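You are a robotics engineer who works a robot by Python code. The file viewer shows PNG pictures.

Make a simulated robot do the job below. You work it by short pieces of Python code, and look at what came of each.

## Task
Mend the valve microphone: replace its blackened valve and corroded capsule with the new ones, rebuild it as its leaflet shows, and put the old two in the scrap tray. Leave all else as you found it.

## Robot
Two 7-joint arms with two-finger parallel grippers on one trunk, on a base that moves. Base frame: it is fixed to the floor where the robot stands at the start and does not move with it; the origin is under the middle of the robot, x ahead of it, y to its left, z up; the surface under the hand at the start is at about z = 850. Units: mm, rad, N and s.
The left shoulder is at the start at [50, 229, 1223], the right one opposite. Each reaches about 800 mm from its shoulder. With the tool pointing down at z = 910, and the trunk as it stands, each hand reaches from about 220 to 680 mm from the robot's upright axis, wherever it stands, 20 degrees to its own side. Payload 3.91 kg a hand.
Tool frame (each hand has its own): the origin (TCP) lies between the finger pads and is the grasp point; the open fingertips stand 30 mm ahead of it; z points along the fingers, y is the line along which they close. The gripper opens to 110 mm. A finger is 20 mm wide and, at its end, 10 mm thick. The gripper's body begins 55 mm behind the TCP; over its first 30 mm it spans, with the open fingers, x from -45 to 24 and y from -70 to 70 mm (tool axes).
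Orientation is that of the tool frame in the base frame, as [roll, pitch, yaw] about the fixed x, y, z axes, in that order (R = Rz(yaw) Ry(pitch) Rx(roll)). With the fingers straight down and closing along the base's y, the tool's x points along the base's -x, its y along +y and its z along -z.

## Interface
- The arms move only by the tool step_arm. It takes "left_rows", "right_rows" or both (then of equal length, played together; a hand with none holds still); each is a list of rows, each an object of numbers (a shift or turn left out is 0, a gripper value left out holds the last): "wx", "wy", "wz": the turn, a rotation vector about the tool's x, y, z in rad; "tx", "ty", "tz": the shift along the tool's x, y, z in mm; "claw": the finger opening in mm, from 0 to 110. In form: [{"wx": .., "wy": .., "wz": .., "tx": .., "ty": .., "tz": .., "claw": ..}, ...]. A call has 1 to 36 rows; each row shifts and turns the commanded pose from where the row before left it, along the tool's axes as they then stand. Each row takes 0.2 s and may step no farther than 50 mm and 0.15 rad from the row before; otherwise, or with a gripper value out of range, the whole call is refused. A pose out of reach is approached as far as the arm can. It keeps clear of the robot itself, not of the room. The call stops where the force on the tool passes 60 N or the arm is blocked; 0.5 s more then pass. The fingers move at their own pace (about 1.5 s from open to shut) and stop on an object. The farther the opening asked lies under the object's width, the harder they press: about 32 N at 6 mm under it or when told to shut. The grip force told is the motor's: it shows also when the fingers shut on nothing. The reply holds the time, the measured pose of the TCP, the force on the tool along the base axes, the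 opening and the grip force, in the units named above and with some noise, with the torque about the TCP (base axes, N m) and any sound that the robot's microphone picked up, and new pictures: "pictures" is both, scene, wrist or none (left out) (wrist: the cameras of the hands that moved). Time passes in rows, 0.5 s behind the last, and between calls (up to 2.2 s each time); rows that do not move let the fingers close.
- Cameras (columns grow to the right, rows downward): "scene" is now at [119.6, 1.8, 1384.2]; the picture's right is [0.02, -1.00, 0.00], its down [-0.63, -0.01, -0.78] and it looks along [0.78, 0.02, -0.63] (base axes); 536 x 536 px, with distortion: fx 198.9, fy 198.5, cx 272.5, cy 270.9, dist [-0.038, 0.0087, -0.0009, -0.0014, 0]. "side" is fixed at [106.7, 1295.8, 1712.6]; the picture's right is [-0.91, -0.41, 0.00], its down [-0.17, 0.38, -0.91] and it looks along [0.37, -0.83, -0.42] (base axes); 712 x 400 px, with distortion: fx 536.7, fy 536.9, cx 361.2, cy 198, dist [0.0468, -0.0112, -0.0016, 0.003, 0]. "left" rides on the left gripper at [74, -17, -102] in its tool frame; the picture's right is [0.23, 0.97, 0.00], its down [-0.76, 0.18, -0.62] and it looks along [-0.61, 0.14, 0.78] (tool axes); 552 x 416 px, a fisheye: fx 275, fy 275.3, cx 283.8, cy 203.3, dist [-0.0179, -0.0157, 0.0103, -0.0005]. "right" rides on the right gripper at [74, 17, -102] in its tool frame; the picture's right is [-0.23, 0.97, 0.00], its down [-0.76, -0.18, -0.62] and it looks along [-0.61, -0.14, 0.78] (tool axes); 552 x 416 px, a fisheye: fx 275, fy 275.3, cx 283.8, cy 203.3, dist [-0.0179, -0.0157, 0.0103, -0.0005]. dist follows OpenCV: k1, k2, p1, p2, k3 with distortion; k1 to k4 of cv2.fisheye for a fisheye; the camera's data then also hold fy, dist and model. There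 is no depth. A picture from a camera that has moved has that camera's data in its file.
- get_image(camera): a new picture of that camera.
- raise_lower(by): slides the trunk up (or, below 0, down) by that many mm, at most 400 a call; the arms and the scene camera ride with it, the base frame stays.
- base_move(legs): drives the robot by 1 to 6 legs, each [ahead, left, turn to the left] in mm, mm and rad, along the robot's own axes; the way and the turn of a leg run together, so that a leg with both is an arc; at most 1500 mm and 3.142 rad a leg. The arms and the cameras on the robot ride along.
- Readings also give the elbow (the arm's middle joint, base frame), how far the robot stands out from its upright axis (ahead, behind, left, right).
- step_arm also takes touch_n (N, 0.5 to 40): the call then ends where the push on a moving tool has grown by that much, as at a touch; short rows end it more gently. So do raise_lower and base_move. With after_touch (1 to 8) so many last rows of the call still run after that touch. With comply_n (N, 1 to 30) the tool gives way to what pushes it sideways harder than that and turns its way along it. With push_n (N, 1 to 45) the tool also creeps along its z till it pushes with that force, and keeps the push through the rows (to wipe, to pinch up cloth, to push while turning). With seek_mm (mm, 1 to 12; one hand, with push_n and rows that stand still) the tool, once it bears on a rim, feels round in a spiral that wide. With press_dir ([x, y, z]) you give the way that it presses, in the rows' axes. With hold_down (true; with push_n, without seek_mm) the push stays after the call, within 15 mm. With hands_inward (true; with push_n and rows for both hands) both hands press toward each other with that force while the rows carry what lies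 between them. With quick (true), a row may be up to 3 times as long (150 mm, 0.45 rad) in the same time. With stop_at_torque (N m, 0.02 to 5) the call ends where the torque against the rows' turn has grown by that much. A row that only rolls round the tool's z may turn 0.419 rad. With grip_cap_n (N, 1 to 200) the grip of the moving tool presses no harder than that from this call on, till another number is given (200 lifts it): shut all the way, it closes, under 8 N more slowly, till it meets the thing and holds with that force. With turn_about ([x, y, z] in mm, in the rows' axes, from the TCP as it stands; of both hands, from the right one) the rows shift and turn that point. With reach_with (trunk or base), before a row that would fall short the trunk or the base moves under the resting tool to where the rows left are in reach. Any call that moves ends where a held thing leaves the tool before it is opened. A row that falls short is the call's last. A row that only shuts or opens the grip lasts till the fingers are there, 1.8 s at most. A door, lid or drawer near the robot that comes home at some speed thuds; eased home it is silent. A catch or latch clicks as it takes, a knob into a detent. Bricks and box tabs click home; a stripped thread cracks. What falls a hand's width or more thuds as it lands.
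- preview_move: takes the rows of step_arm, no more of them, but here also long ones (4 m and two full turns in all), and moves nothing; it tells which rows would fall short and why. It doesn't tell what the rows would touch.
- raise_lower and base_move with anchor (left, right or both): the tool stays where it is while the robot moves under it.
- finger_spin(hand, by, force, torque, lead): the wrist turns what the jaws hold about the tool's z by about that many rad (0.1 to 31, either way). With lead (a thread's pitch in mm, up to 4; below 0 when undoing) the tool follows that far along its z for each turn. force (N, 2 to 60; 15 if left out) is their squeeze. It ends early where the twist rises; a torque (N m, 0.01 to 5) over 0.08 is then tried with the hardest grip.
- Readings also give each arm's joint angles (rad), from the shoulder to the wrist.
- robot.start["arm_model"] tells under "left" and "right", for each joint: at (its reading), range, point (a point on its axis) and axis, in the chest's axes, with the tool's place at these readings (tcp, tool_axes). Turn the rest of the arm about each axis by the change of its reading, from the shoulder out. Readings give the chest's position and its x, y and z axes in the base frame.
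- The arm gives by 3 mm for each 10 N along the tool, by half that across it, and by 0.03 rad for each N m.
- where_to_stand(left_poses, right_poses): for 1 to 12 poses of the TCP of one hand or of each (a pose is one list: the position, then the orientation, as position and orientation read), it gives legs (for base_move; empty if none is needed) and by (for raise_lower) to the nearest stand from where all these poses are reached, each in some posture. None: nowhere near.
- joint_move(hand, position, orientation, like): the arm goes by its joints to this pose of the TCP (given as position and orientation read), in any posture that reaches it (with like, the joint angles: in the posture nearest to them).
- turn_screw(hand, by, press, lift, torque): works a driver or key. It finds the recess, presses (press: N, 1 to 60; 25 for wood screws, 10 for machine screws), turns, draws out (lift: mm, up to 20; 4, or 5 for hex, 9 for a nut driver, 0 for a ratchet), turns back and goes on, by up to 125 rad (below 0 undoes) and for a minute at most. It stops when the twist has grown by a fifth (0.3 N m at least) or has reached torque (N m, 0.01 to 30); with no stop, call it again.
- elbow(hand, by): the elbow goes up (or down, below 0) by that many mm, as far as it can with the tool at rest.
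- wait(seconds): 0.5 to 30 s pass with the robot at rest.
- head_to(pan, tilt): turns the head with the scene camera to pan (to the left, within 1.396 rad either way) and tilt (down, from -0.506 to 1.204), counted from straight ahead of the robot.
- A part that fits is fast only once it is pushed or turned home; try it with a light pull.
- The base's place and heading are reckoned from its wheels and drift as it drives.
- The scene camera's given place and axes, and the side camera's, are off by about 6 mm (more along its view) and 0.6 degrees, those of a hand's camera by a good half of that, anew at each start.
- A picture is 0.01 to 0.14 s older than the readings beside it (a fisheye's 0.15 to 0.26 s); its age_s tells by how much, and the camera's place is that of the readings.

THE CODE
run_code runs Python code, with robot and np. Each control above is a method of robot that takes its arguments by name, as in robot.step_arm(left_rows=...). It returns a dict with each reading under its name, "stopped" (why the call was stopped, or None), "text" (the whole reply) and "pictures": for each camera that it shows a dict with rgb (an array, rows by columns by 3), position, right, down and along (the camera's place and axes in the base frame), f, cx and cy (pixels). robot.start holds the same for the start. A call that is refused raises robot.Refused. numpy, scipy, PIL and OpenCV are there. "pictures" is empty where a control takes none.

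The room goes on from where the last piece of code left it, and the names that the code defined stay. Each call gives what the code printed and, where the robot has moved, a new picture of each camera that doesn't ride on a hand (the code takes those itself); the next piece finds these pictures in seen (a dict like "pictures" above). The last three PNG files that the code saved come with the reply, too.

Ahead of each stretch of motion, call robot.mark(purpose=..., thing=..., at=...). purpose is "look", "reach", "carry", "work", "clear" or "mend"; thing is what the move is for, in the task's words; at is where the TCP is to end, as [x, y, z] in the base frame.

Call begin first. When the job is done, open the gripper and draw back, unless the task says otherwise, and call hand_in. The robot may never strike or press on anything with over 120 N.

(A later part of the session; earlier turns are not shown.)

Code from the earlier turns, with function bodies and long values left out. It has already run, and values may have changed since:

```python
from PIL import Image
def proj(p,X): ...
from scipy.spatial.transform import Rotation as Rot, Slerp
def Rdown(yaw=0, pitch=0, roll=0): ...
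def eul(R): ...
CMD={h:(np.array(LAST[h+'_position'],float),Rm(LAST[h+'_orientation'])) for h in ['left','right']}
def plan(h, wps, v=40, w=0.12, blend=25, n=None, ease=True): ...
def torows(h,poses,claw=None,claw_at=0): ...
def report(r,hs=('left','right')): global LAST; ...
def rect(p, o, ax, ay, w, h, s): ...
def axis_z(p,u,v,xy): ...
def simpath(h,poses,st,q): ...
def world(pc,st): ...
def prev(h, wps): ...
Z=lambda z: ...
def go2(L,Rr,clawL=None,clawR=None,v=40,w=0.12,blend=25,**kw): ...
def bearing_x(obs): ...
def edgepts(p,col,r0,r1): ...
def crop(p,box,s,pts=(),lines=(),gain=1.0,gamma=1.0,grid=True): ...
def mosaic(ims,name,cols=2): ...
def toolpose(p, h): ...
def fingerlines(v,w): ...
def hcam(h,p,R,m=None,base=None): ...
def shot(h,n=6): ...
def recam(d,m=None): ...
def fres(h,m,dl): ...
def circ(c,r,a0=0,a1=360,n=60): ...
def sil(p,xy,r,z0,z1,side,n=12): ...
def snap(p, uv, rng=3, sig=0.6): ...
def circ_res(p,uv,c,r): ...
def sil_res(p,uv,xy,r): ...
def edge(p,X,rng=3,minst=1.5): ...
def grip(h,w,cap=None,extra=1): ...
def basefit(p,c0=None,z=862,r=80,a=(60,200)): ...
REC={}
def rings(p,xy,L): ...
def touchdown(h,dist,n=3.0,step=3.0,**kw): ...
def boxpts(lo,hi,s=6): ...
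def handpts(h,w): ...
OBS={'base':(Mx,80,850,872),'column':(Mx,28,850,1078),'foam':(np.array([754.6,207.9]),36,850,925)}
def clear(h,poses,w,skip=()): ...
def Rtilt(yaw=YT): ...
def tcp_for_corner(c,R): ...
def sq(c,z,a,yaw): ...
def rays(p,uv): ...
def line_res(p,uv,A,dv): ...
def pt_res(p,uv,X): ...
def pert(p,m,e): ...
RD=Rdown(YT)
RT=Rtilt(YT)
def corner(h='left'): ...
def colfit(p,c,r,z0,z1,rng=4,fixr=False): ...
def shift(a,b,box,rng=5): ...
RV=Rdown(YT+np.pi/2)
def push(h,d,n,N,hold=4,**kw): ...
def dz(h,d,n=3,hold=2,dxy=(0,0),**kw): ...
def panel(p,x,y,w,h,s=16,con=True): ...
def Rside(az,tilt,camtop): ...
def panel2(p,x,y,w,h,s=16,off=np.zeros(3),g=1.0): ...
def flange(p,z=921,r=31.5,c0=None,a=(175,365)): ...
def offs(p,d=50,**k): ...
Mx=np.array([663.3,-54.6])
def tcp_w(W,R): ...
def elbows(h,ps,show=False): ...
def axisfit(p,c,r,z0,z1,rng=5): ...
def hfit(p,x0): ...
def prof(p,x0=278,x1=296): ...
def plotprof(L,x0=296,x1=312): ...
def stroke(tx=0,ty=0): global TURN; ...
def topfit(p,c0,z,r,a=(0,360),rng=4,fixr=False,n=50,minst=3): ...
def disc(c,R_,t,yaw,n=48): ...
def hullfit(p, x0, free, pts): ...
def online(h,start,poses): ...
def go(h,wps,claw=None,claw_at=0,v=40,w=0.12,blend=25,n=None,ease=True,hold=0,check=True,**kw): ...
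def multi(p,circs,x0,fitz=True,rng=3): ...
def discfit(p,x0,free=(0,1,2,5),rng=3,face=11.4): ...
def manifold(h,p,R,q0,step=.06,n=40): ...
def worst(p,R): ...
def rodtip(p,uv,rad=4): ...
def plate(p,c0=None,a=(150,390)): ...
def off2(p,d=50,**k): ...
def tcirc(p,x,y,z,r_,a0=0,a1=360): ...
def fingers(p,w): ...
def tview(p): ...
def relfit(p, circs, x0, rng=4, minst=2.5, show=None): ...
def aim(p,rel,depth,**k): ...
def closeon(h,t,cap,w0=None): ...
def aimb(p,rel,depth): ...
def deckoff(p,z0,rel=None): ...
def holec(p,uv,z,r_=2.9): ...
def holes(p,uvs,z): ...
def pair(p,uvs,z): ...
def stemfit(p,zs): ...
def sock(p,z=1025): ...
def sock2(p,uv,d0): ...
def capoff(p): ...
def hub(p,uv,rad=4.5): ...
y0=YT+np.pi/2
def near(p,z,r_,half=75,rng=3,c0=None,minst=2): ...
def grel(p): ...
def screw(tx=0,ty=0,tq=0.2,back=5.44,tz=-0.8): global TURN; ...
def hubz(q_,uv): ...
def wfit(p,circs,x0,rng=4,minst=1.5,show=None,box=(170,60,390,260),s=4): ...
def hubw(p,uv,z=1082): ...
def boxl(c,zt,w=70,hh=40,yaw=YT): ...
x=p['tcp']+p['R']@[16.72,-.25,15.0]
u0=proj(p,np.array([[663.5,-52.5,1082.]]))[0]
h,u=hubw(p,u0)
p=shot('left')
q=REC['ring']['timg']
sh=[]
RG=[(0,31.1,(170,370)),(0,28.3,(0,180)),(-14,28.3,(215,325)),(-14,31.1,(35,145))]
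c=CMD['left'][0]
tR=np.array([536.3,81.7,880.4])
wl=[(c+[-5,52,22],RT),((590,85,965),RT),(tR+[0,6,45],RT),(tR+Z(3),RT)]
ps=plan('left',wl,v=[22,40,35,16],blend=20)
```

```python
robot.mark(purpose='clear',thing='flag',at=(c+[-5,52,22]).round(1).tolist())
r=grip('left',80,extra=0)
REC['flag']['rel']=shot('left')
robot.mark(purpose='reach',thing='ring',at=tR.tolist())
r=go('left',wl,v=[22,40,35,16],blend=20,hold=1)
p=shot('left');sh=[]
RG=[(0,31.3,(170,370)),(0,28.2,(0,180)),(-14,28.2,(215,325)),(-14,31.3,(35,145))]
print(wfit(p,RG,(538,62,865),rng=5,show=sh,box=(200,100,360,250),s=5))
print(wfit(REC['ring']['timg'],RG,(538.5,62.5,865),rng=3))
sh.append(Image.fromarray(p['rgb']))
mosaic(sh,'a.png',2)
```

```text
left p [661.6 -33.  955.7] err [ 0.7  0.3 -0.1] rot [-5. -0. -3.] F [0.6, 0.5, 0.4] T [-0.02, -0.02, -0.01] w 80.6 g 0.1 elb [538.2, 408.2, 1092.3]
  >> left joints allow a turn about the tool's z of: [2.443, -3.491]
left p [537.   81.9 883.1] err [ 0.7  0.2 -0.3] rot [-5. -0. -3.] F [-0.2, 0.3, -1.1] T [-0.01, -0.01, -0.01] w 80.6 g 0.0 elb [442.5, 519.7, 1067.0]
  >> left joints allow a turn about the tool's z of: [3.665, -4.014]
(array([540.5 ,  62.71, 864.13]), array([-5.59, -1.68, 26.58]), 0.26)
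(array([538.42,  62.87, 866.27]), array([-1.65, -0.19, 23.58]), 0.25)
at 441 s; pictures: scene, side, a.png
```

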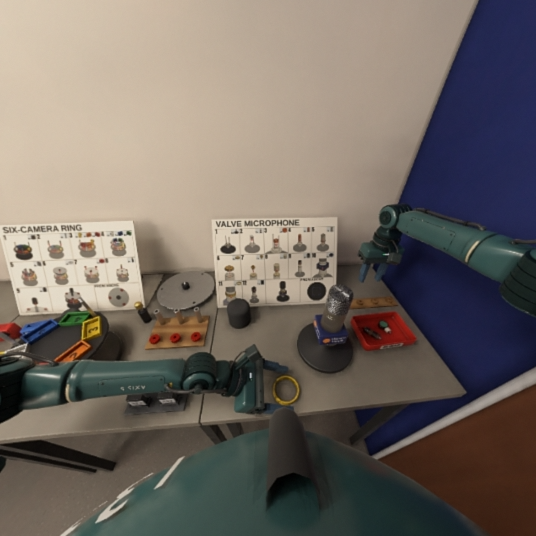

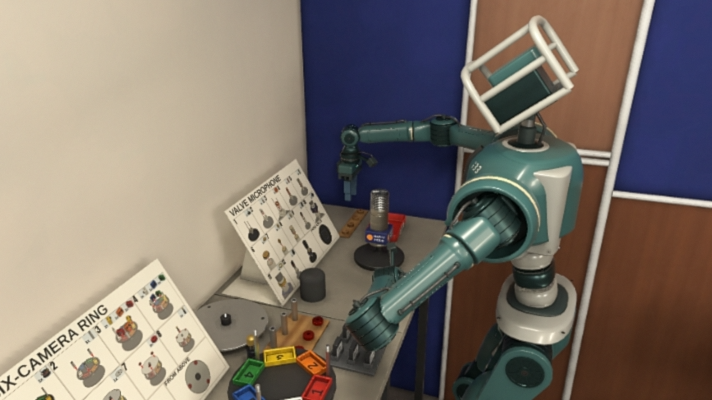

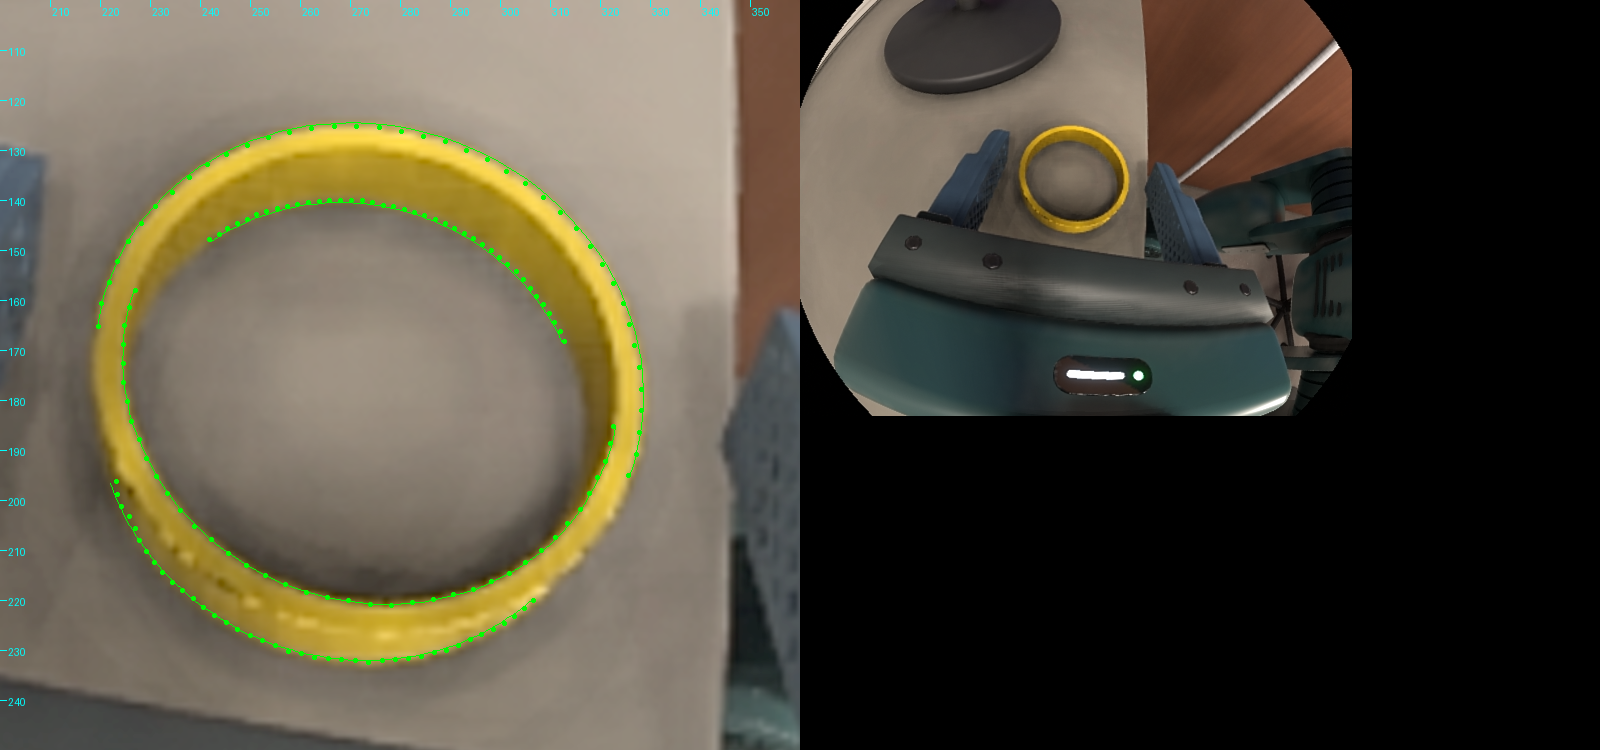

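```python
r=closeon('left',(-3.5,-1.3,2.7),15)
p=shot('left');REC['ring']['img2']=p;sh=[]
x,tRing,sd=wfit(p,RG,(540,62.5,865),rng=4,show=sh,box=(200,100,360,250),s=5);print(x,tRing,sd)
sh.append(Image.fromarray(p['rgb']))
mosaic(sh,'a.png',2)
c=CMD['left'][0]
off=RT@tRing;print(off)
aR=np.array([663.0-off[0],-54.0-off[1],1082+14+8-off[2]]);print(aR)
wl=[(c+Z(50),RT),((580,60,1130),RT),(aR+Z(10),RT),(aR,RT)]
ps=plan('left',wl,v=[30,45,35,15],blend=22)
print(len(ps));print(np.array([q[0] for q in ps]).round(1))
print(robot.preview_move(left_rows=torows('left',ps,None,0))['text'])
```

```text
left p [538.5  83.3 877.4] err [ 0.87  1.85 -1.6 ] rot [-5. -0. -1.] F [0.3, -0.5, 0.2] T [0.02, 0.0, 0.07] w 61.8 g 15.7 elb [446.6, 518.4, 1066.7]
  >> left joints allow a turn about the tool's z of: [3.665, -4.014]
[540.53  64.44 864.62] [-0.62 -0.21 22.86] 0.25
[  2.04 -18.79 -12.87]
[ 660.96  -35.21 1116.87]
13
[[ 537.6   81.4  887.6]
 [ 537.6   81.4  907.7]
 [ 540.5   80.   941.7]
 [ 548.7   75.9  981.4]
 [ 557.5   71.4 1023.1]
 [ 566.3   66.9 1064.9]
 [ 575.1   62.5 1106.7]
 [ 589.3   48.9 1128.9]
 [ 611.2   23.3 1128.8]
 [ 632.8   -2.1 1128. ]
 [ 655.   -28.2 1126.5]
 [ 661.   -35.2 1121.2]
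 [ 661.   -35.2 1116.9]]
every row is in reach
at 443 s; pictures: scene, side, a.png
```

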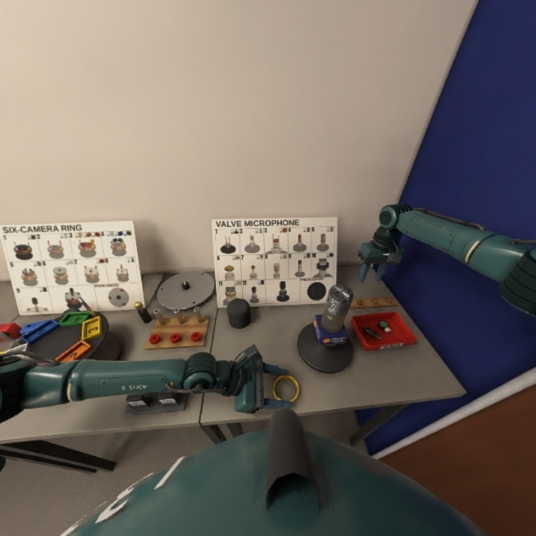

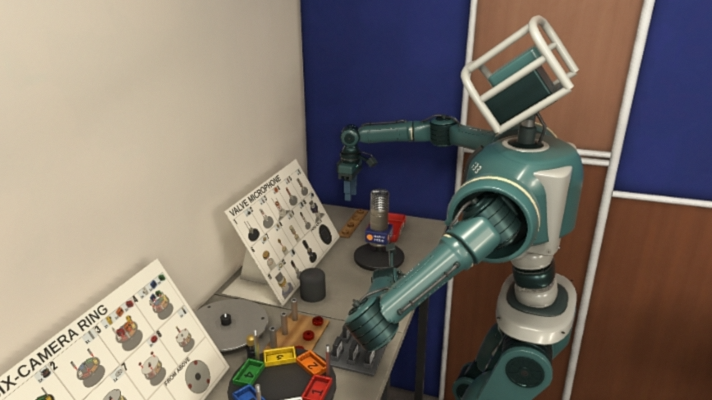

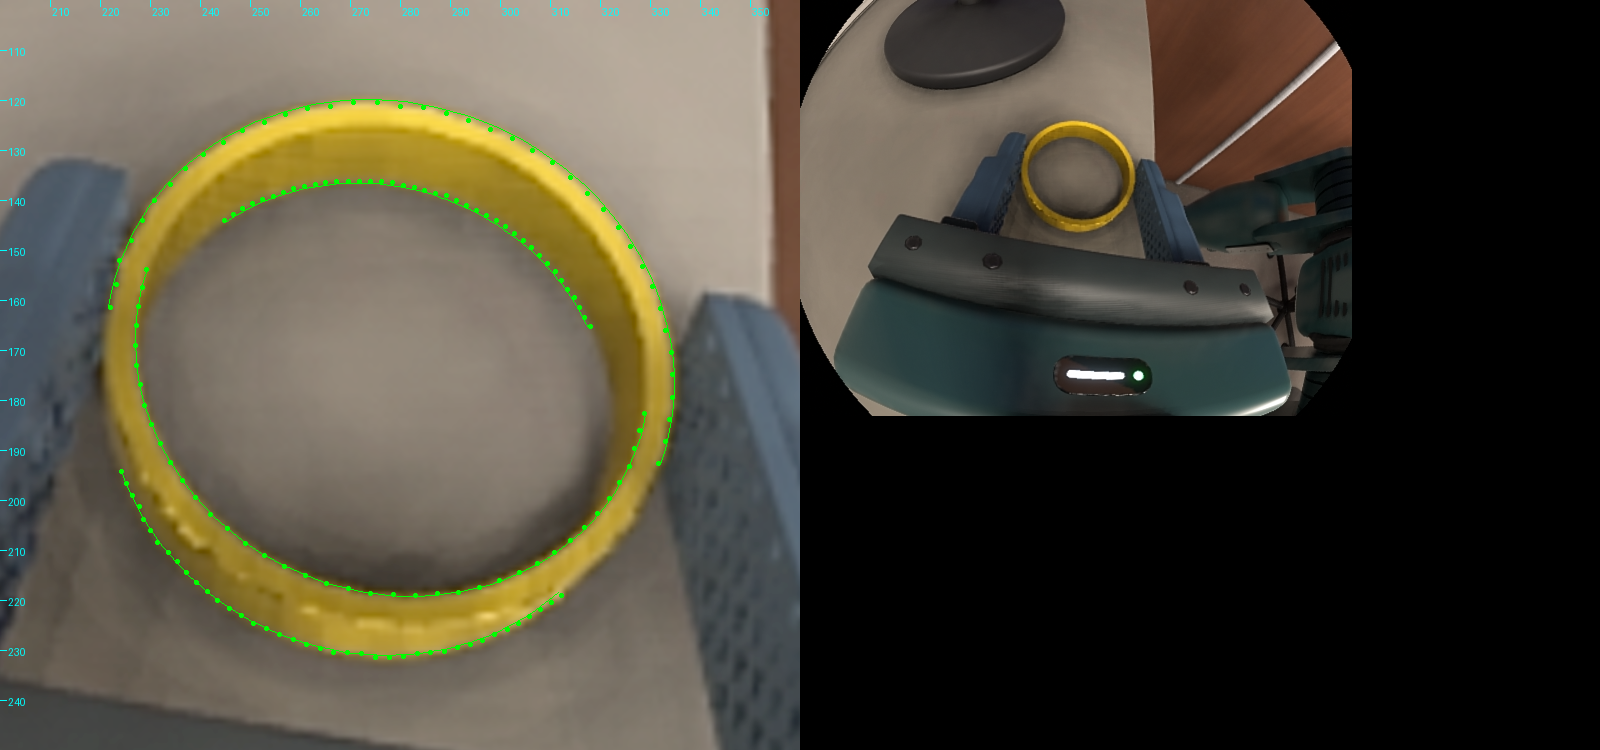

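```python
aR=np.array([660.7,-34.3,1114.])
wl=[(c+Z(50),RT),((580,60,1130),RT),(aR+Z(13),RT),(aR,RT)]
robot.mark(purpose='carry',thing='ring',at=[661,-35.5,989])
r=go('left',wl,v=[30,45,35,12],blend=22,hold=1)
p=shot('left');sh=[]
x,t,sd=wfit(p,RG[:1]+RG[2:3],p['tcp']+p['R']@tRing,rng=2,show=sh,box=(200,100,360,250),s=5);print(x,t,sd)
x=p['tcp']+p['R']@tRing
u0=proj(p,np.array([[663.8,-52.5,1082.]]))[0];h,u=hubw(p,u0);print(x,h,u,'off',x[:2]-h[:2])
sh.append(crop(p,(200,100,360,250),5,gamma=.7,pts=[u]))
mosaic(sh,'a.png',2)
```

```text
left p [ 659.8  -32.6 1113.7] err [-0.9  1.7 -0.3] rot [-5. -0. -1.] F [-0.2, 0.8, -0.1] T [-0.02, -0.02, -0.01] w 62.2 g 15.7 elb [560.9, 410.1, 1159.1]
  >> left joints allow a turn about the tool's z of: [2.793, -3.142]
[ 661.68  -52.86 1099.15] [-1.37  0.07 24.97] 0.27
[ 661.83  -51.46 1100.92] [ 663.21  -52.   1082.  ] (np.float64(272.28022723430934), np.float64(179.88906196813994)) off [-1.38  0.54]
at 446 s; pictures: scene, side, a.png
```

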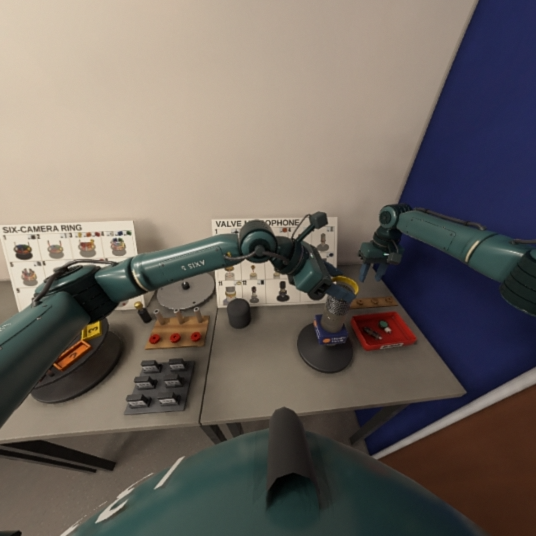

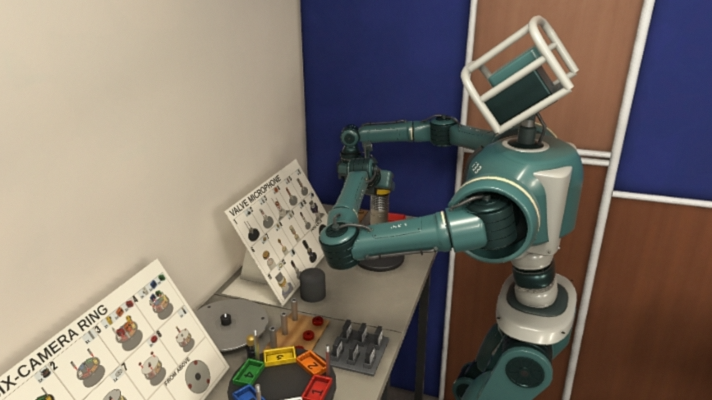

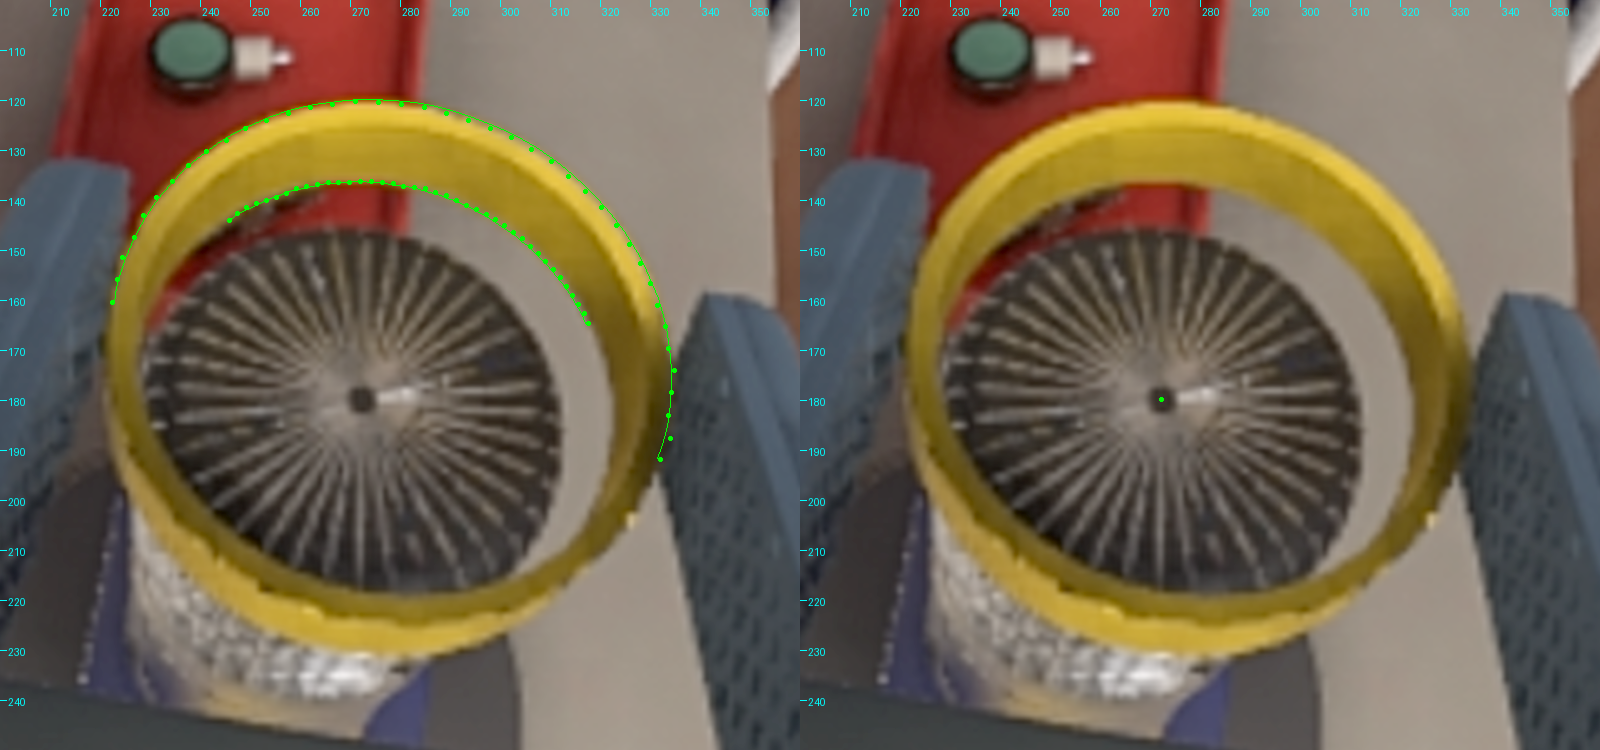

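```python
r=go('left',[((661.6,-34.4,1106),RT),((661.5,-34.7,1075),RT)],n=8,ease=False,touch_n=3,blend=3)
p=shot('left');sh=[]
x=p['tcp']+p['R']@tRing
u0=proj(p,np.array([[663.5,-52.5,1082.]]))[0];h,u=hubw(p,u0);print(x,h,u,'off',x[:2]-h[:2])
sh.append(crop(p,(200,70,370,250),5,gamma=.7,pts=[u]))
sh.append(crop(p,(200,70,370,250),5,gamma=.7,lines=[proj(p,circ((*h[:2],x[2]),27,0,360)),proj(p,circ((*x[:2],x[2]),28.2,0,360))]))
mosaic(sh,'a.png',2)
```

```text
STOPPED: stopped in row 5 (left hand): the force on the tool changed by as much as was asked; the commanded pose now lies on the row's line, as far along as the tool got
left p [ 661.   -32.4 1098. ] err [-0.57  2.08 -0.02] rot [-5. -0. -1.] F [0.2, -0.6, -0.6] T [0.01, 0.0, 0.03] w 62.2 g 15.2 elb [561.3, 410.1, 1147.4]
  >> left joints allow a turn about the tool's z of: [2.793, -3.665] | stopped in row 5 (left hand): the force on the tool changed by as much as was asked; the commanded pose now lies on the row's line, as far along as the tool got
[ 663.03  -51.26 1085.22] [ 662.74  -52.9  1082.  ] (np.float64(280.09082948413084), np.float64(168.0674515067808)) off [0.29 1.65]
at 447 s; pictures: scene, side, a.png
```

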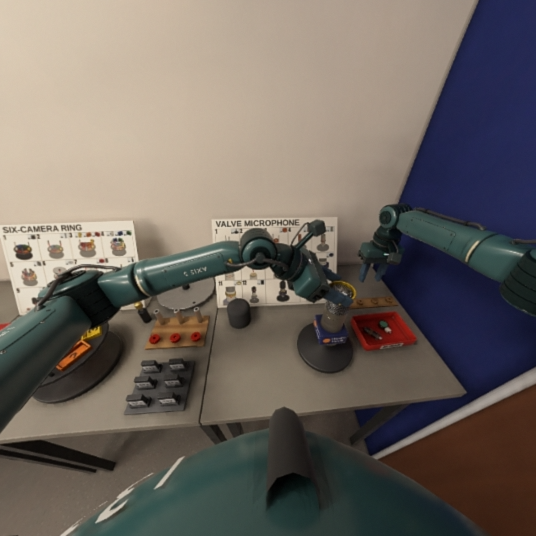

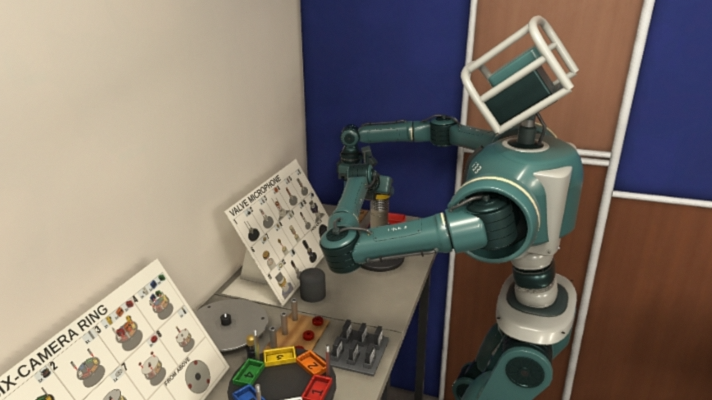

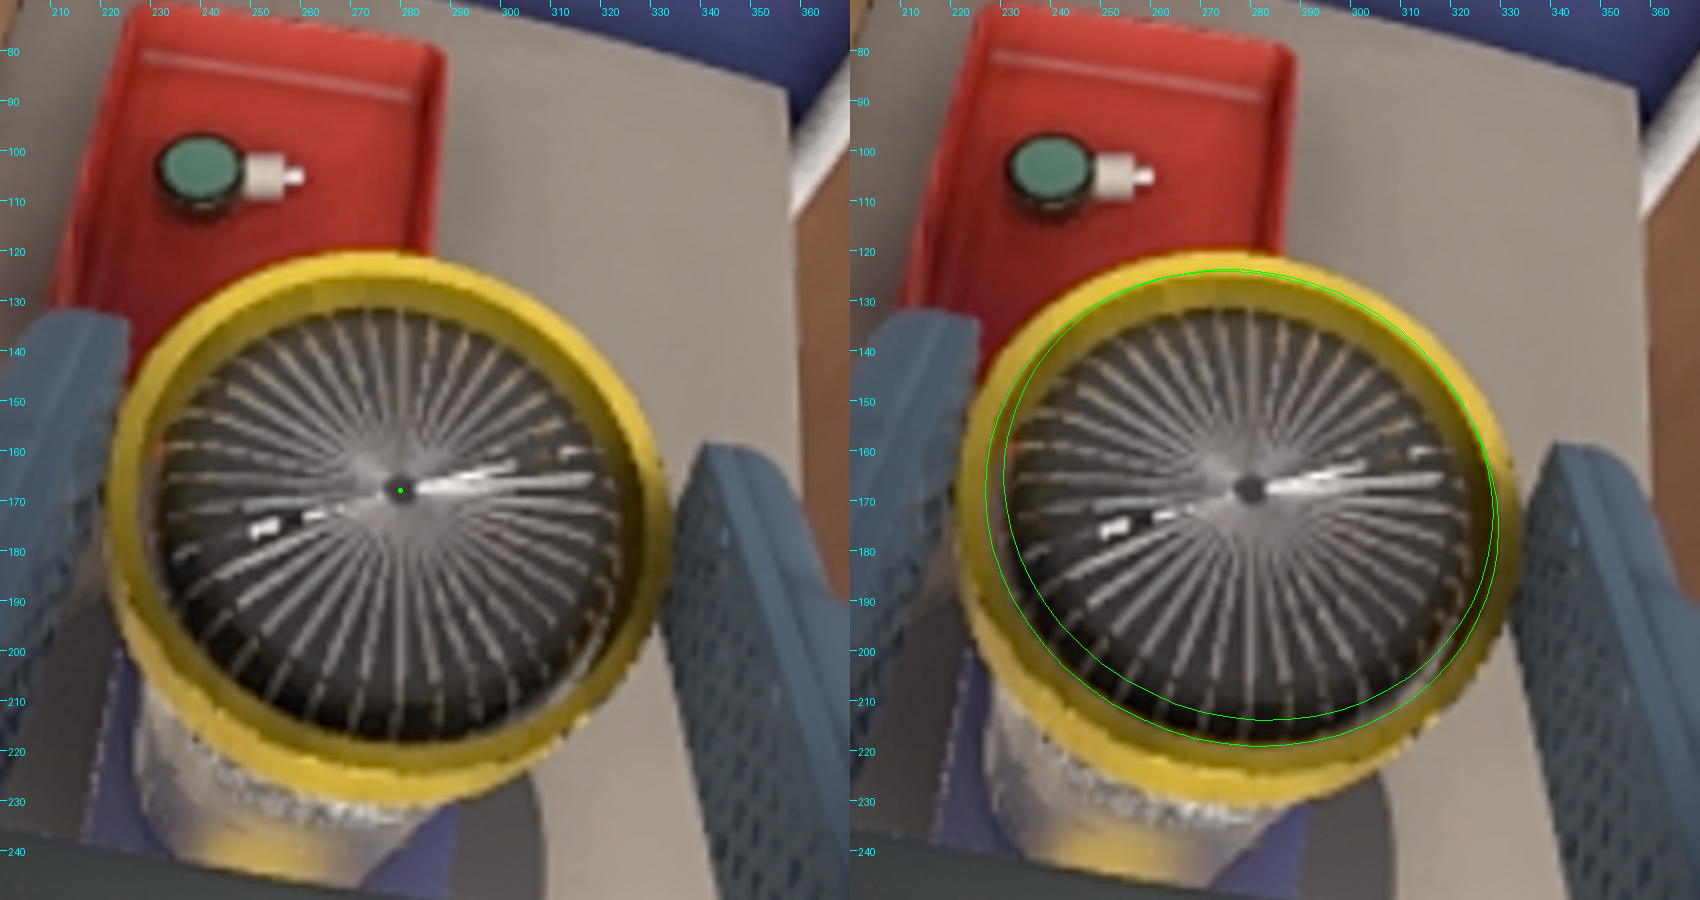

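```python
c=CMD['left'][0].copy();print(c)
c1=c+[-0.1,-1.6,0.3]
r=go('left',[(c1,RT),(c1+[0,-0.1,-6],RT),(c1+[0,-0.4,-30],RT)],v=[1.7,3,5],ease=False,touch_n=3,blend=.5)
p=shot('left');sh=[]
x=p['tcp']+p['R']@tRing
u0=proj(p,np.array([[663.0,-52.9,1082.]]))[0];h,u=hubw(p,u0);print(x,h,u,'off',x[:2]-h[:2])
sh.append(crop(p,(200,70,370,250),5,gamma=.7,pts=[u]))
sh.append(crop(p,(200,70,370,250),5,gamma=.7,lines=[proj(p,circ((*h[:2],x[2]),27,0,360)),proj(p,circ((*x[:2],x[2]),28.2,0,360))]))
mosaic(sh,'a.png',2)
```

```text
[ 661.57  -34.48 1098.02]
left p [ 661.8  -34.2 1069.5] err [0.33 2.28 1.18] rot [-7. -1. -2.] F [0.2, 0.8, 0.6] T [0.0, -0.03, 0.0] w 62.2 g 15.3 elb [552.2, 410.5, 1130.1]
  >> left joints allow a turn about the tool's z of: [2.793, -3.316]
[ 663.82  -53.08 1056.76] [ 663.22  -52.27 1082.  ] (np.float64(290.84578959368787), np.float64(146.62726306199207)) off [ 0.6  -0.82]
at 449 s; pictures: scene, side, a.png
```

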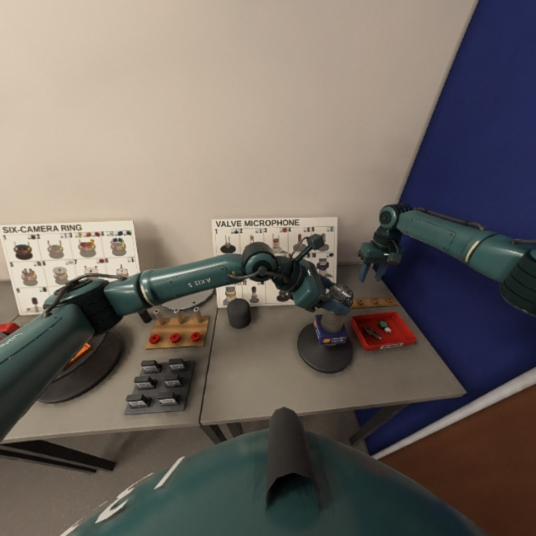

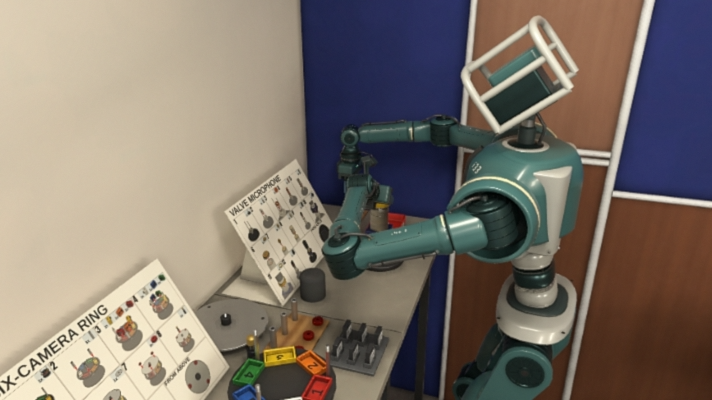

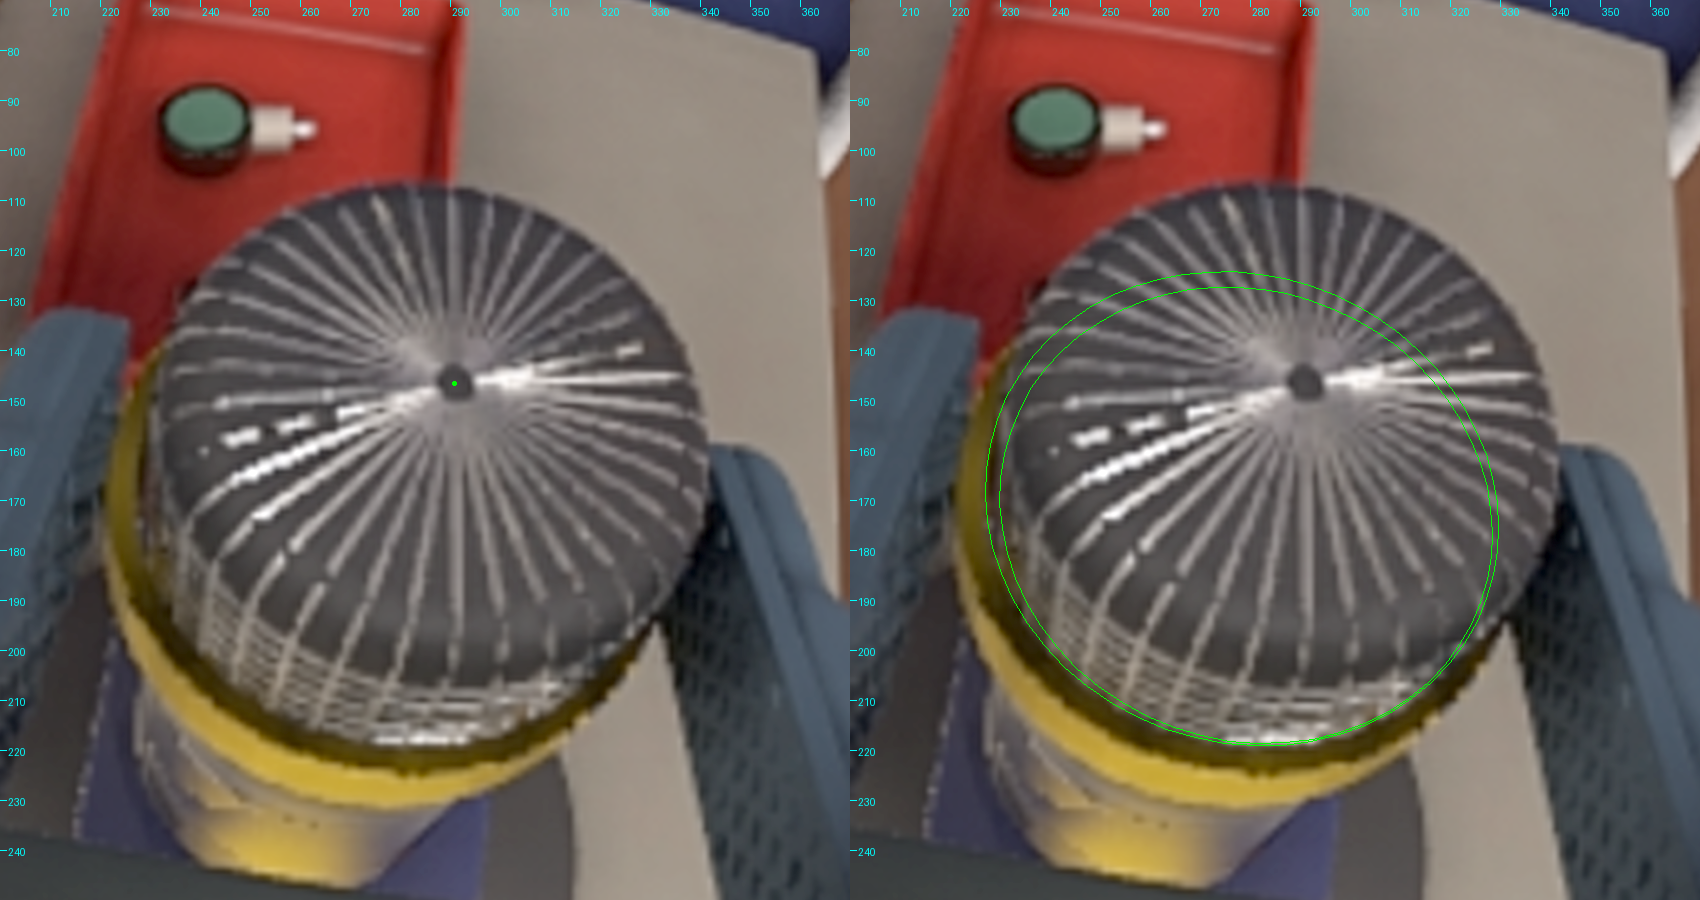

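```python
r=go('left',[((661.0,-35.5,1058),RT),((661.0,-35.9,996),RT),((661.0,-35.9,984),RT)],v=[5,5,2.5],ease=False,touch_n=3.5,blend=1)
p=shot('left');sh=[]
x=p['tcp']+p['R']@tRing;print(x)
sh.append(crop(p,(170,0,470,260),3,gamma=.7));sh.append(crop(REC['ring']['img'],(170,0,470,260),3,gamma=.7))
mosaic(sh,'a.png',2)
```

```text
STOPPED: stopped in row 20 (left hand): the force on the tool changed by as much as was asked; the commanded pose now lies on the row's line, as far along as the tool got
left p [660.8 -35.  989.1] err [-0.2  0.9  0. ] rot [-7. -1.  0.] F [-1.4, 0.7, 0.3] T [-0.04, -0.04, 0.01] w 62.2 g 15.2 elb [536.5, 407.4, 1092.4]
  >> left joints allow a turn about the tool's z of: [2.618, -3.665] | stopped in row 20 (left hand): the force on the tool changed by as much as was asked; the commanded pose now lies on the row's line, as far along as the tool got
[662.86 -53.88 976.36]
at 454 s; pictures: scene, side, a.png
```

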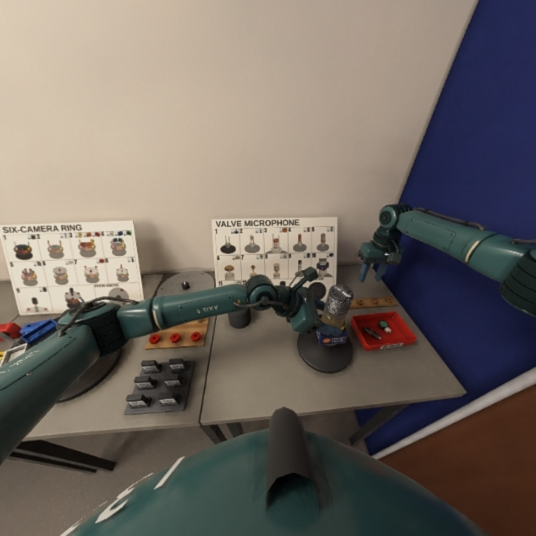

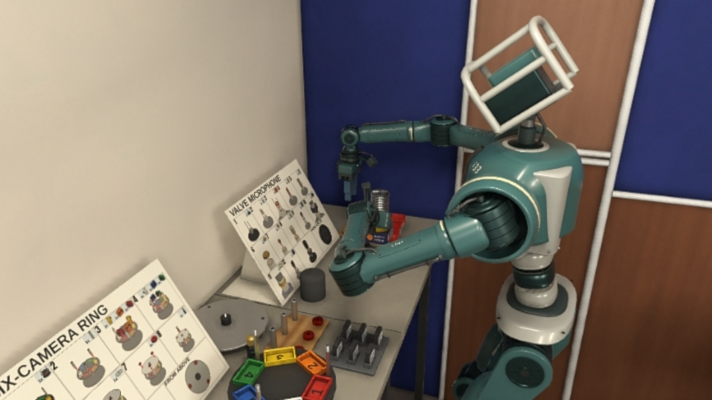

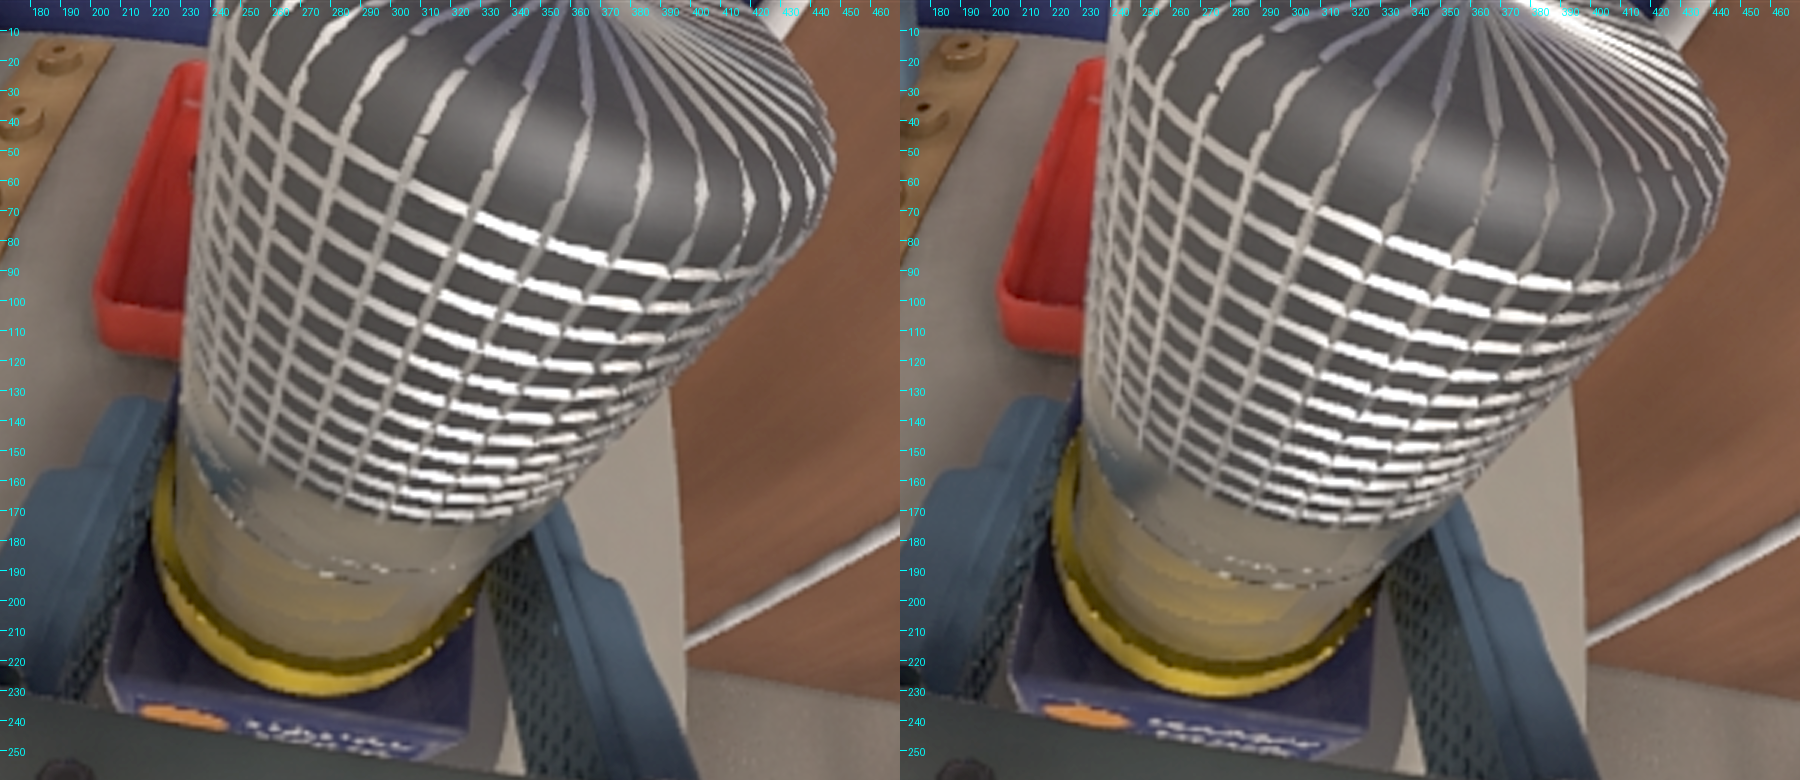

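```python
REC['ring']['done']=p
for k in ('ring','flag','valveN','capsN','plate'): OBS.pop(k,None)
OBS['flagM']=(np.array(Mx),46,850,963)
c=CMD['left'][0];tO=np.array([754.6,207.9,899.5])
for nm,Rf in(('RV',RV),('RV-.4',Rdown(y0-.4)),('RD',RD)):
    wl=[(c+[-5,52,22],RT),((735,180,1010),Rf),(tO+Z(70),Rf),(tO+Z(2),Rf)]
    ps=plan('left',wl,v=[22,40,35,18],blend=20)
    print(nm,len(ps),clear('left',ps[3:],86))
    print(robot.preview_move(left_rows=torows('left',ps,None,0))['text'])
sh=[crop(REC['foam'][k],(150,50,420,280),3,gamma=.55) for k in('img','timg','oimg')]
mosaic(sh,'a.png',2)
print(REC['foam']['timg']['tcp'],REC['foam']['oimg']['tcp'],REC['foam']['img']['tcp'])
```

```text
RV 19 {('fing', 'table'): 21.5, ('fing', 'foam'): 6.9, ('fing', 'leaflet'): 10.4}
every row is in reach
RV-.4 19 {('fing', 'table'): 21.5, ('fing', 'foam'): 7.0, ('fing', 'leaflet'): 10.8}
every row is in reach
RD 25 {('fing', 'table'): 21.5, ('fing', 'foam'): 7.0}
every row is in reach
[754.6 207.9 899.5] [754.8 207.4 898.7] [ 663.1  -52.9 1069.4]
at 454 s; pictures: scene, side, a.png
```

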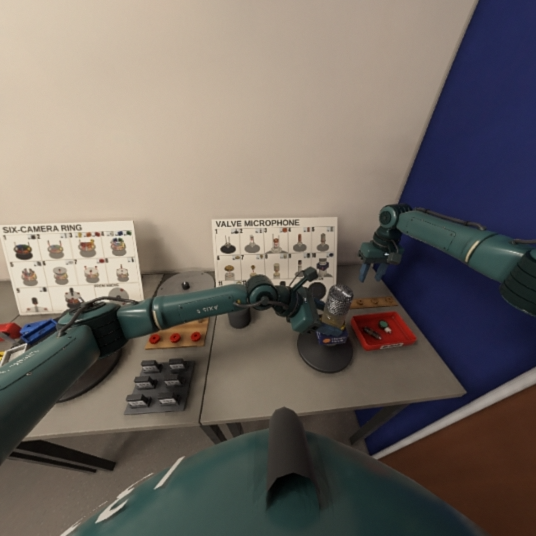

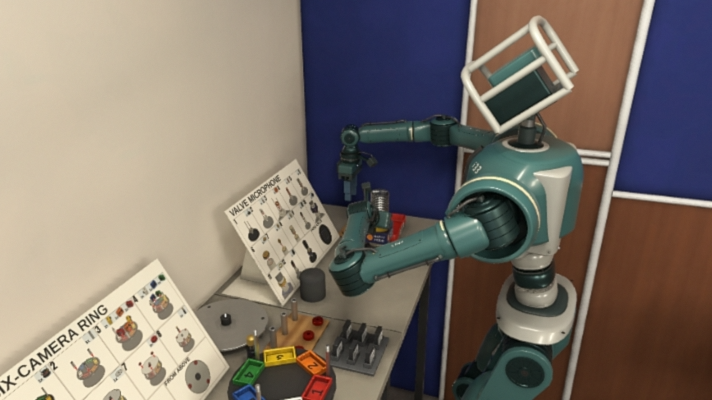

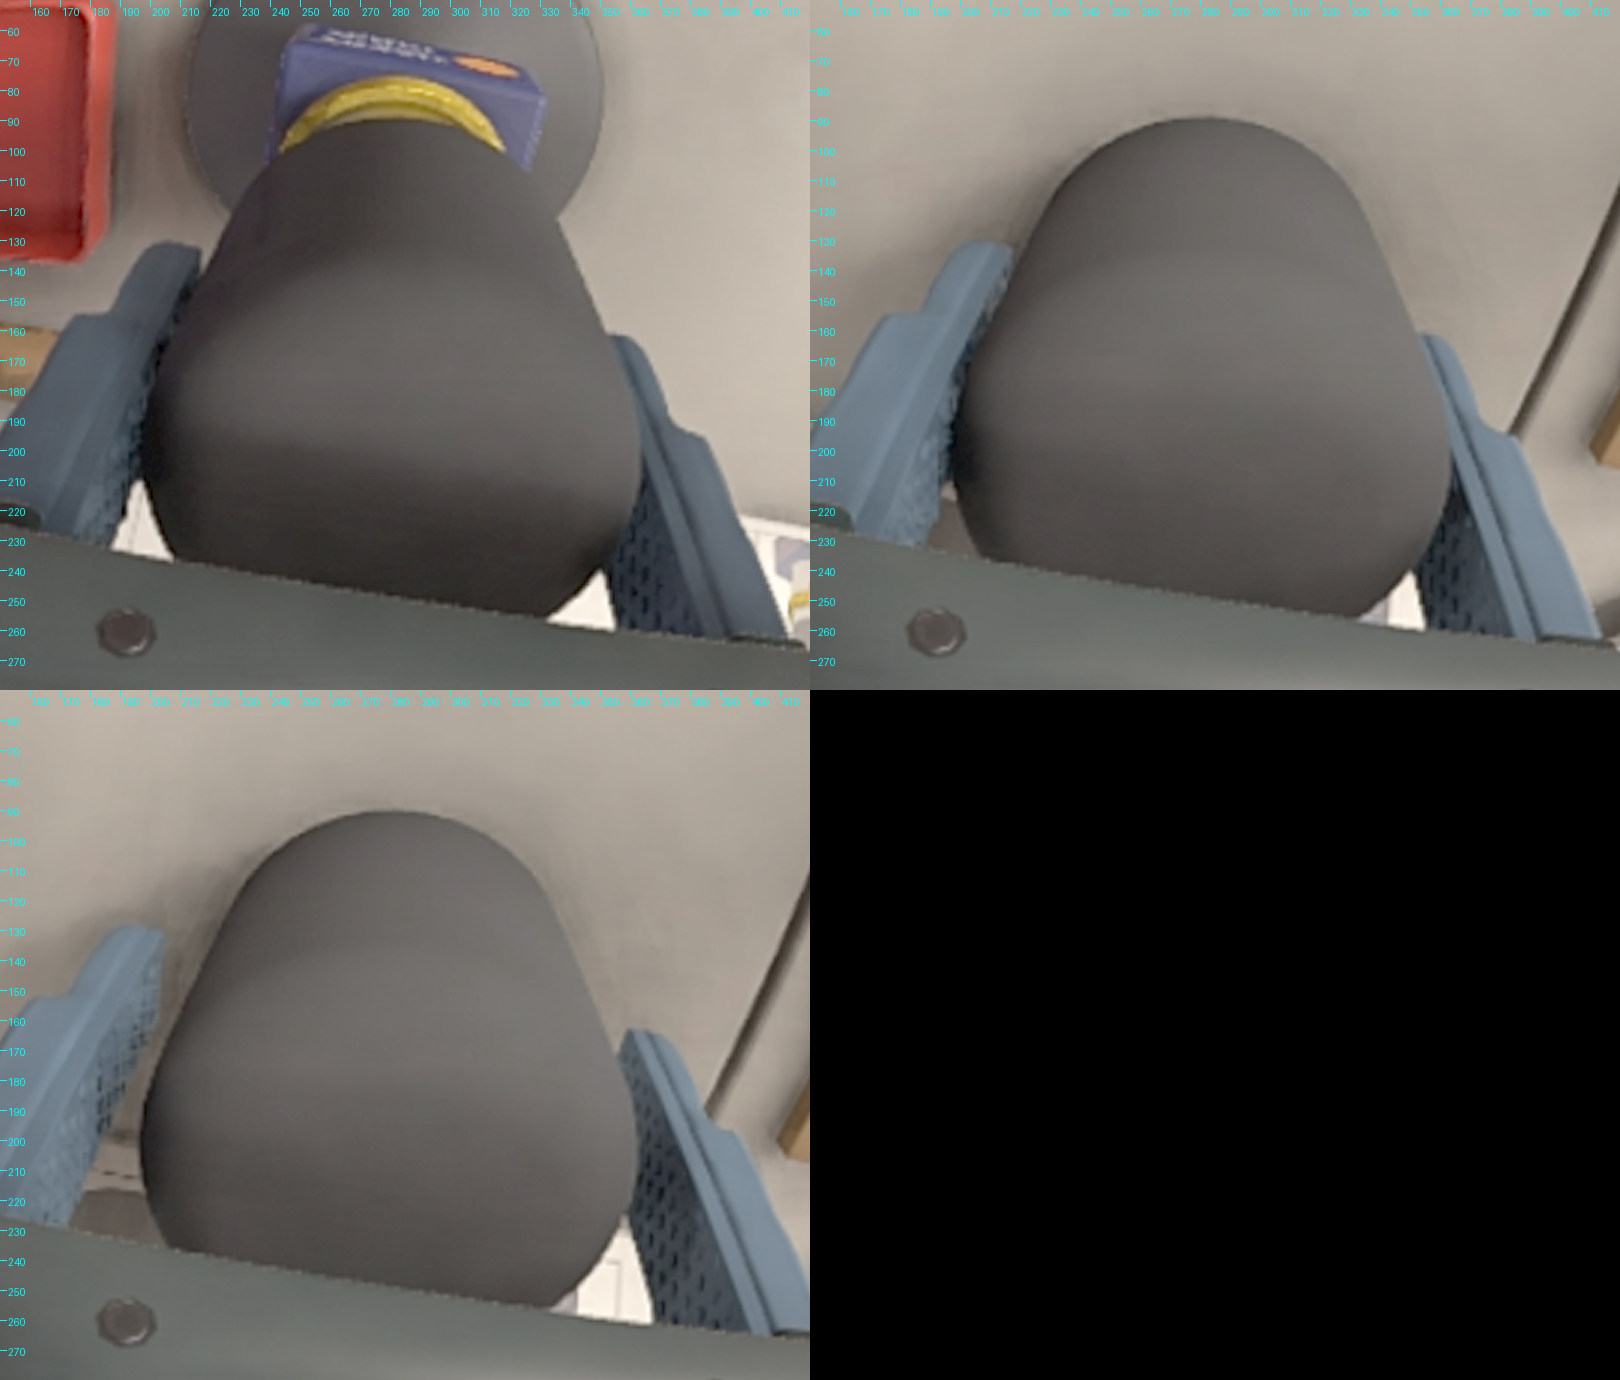

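```python
robot.mark(purpose='clear',thing='ring',at=(c+[-5,52,22]).round(1).tolist())
r=grip('left',74,extra=0)
REC['ring']['rel']=shot('left')
Rmid=Slerp([0,1],Rot.from_matrix(np.array([RT,RD])))([.8]).as_matrix()[0]
wl=[(c+[-5,52,22],RT),((740,185,1010),Rmid),(tO+Z(66),RD),(tO+Z(2),RD)]
ps=plan('left',wl,v=[22,40,35,18],blend=20,w=.13)
print(len(ps),clear('left',ps[3:],88))
robot.mark(purpose='reach',thing='foam',at=tO.tolist())
r=go('left',wl,v=[22,40,35,18],blend=20,w=.13,claw=88,claw_at=4,hold=1)
p=shot('left');sh=[]
FO=[(0,36,(-80,55))]
print(relfit(REC['foam']['timg'],FO,(0,0,48.5),show=sh))
print(relfit(p,FO,(0,0,50.5),rng=6,show=sh))
sh.append(crop(p,(150,50,420,280),3,gamma=.55))
mosaic(sh,'a.png',2)
```

```text
left p [660.8 -35.  989. ] err [-0.2  0.9 -0.1] rot [-7. -0. -1.] F [-0.2, -0.2, 0.8] T [0.02, -0.01, 0.04] w 74.0 g 0.0 elb [536.5, 407.4, 1092.4]
  >> left joints allow a turn about the tool's z of: [2.618, -3.665]
22 {('fing', 'table'): 21.5, ('fing', 'foam'): 7.5}
left p [753.3 210.  901.5] err [-1.3  2.1  0. ] rot [-8.  1.  1.] F [0.8, -0.3, 0.1] T [-0.01, 0.01, 0.0] w 88.2 g 0.0 elb [552.8, 427.4, 1153.7]
  >> left joints allow a turn about the tool's z of: [0.873, -5.236]
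(array([ 1.2 , -0.32, 45.07]), 0.24)
(array([-0.8 , -1.48, 49.38]), 0.22)
at 459 s; pictures: scene, side, a.png
```

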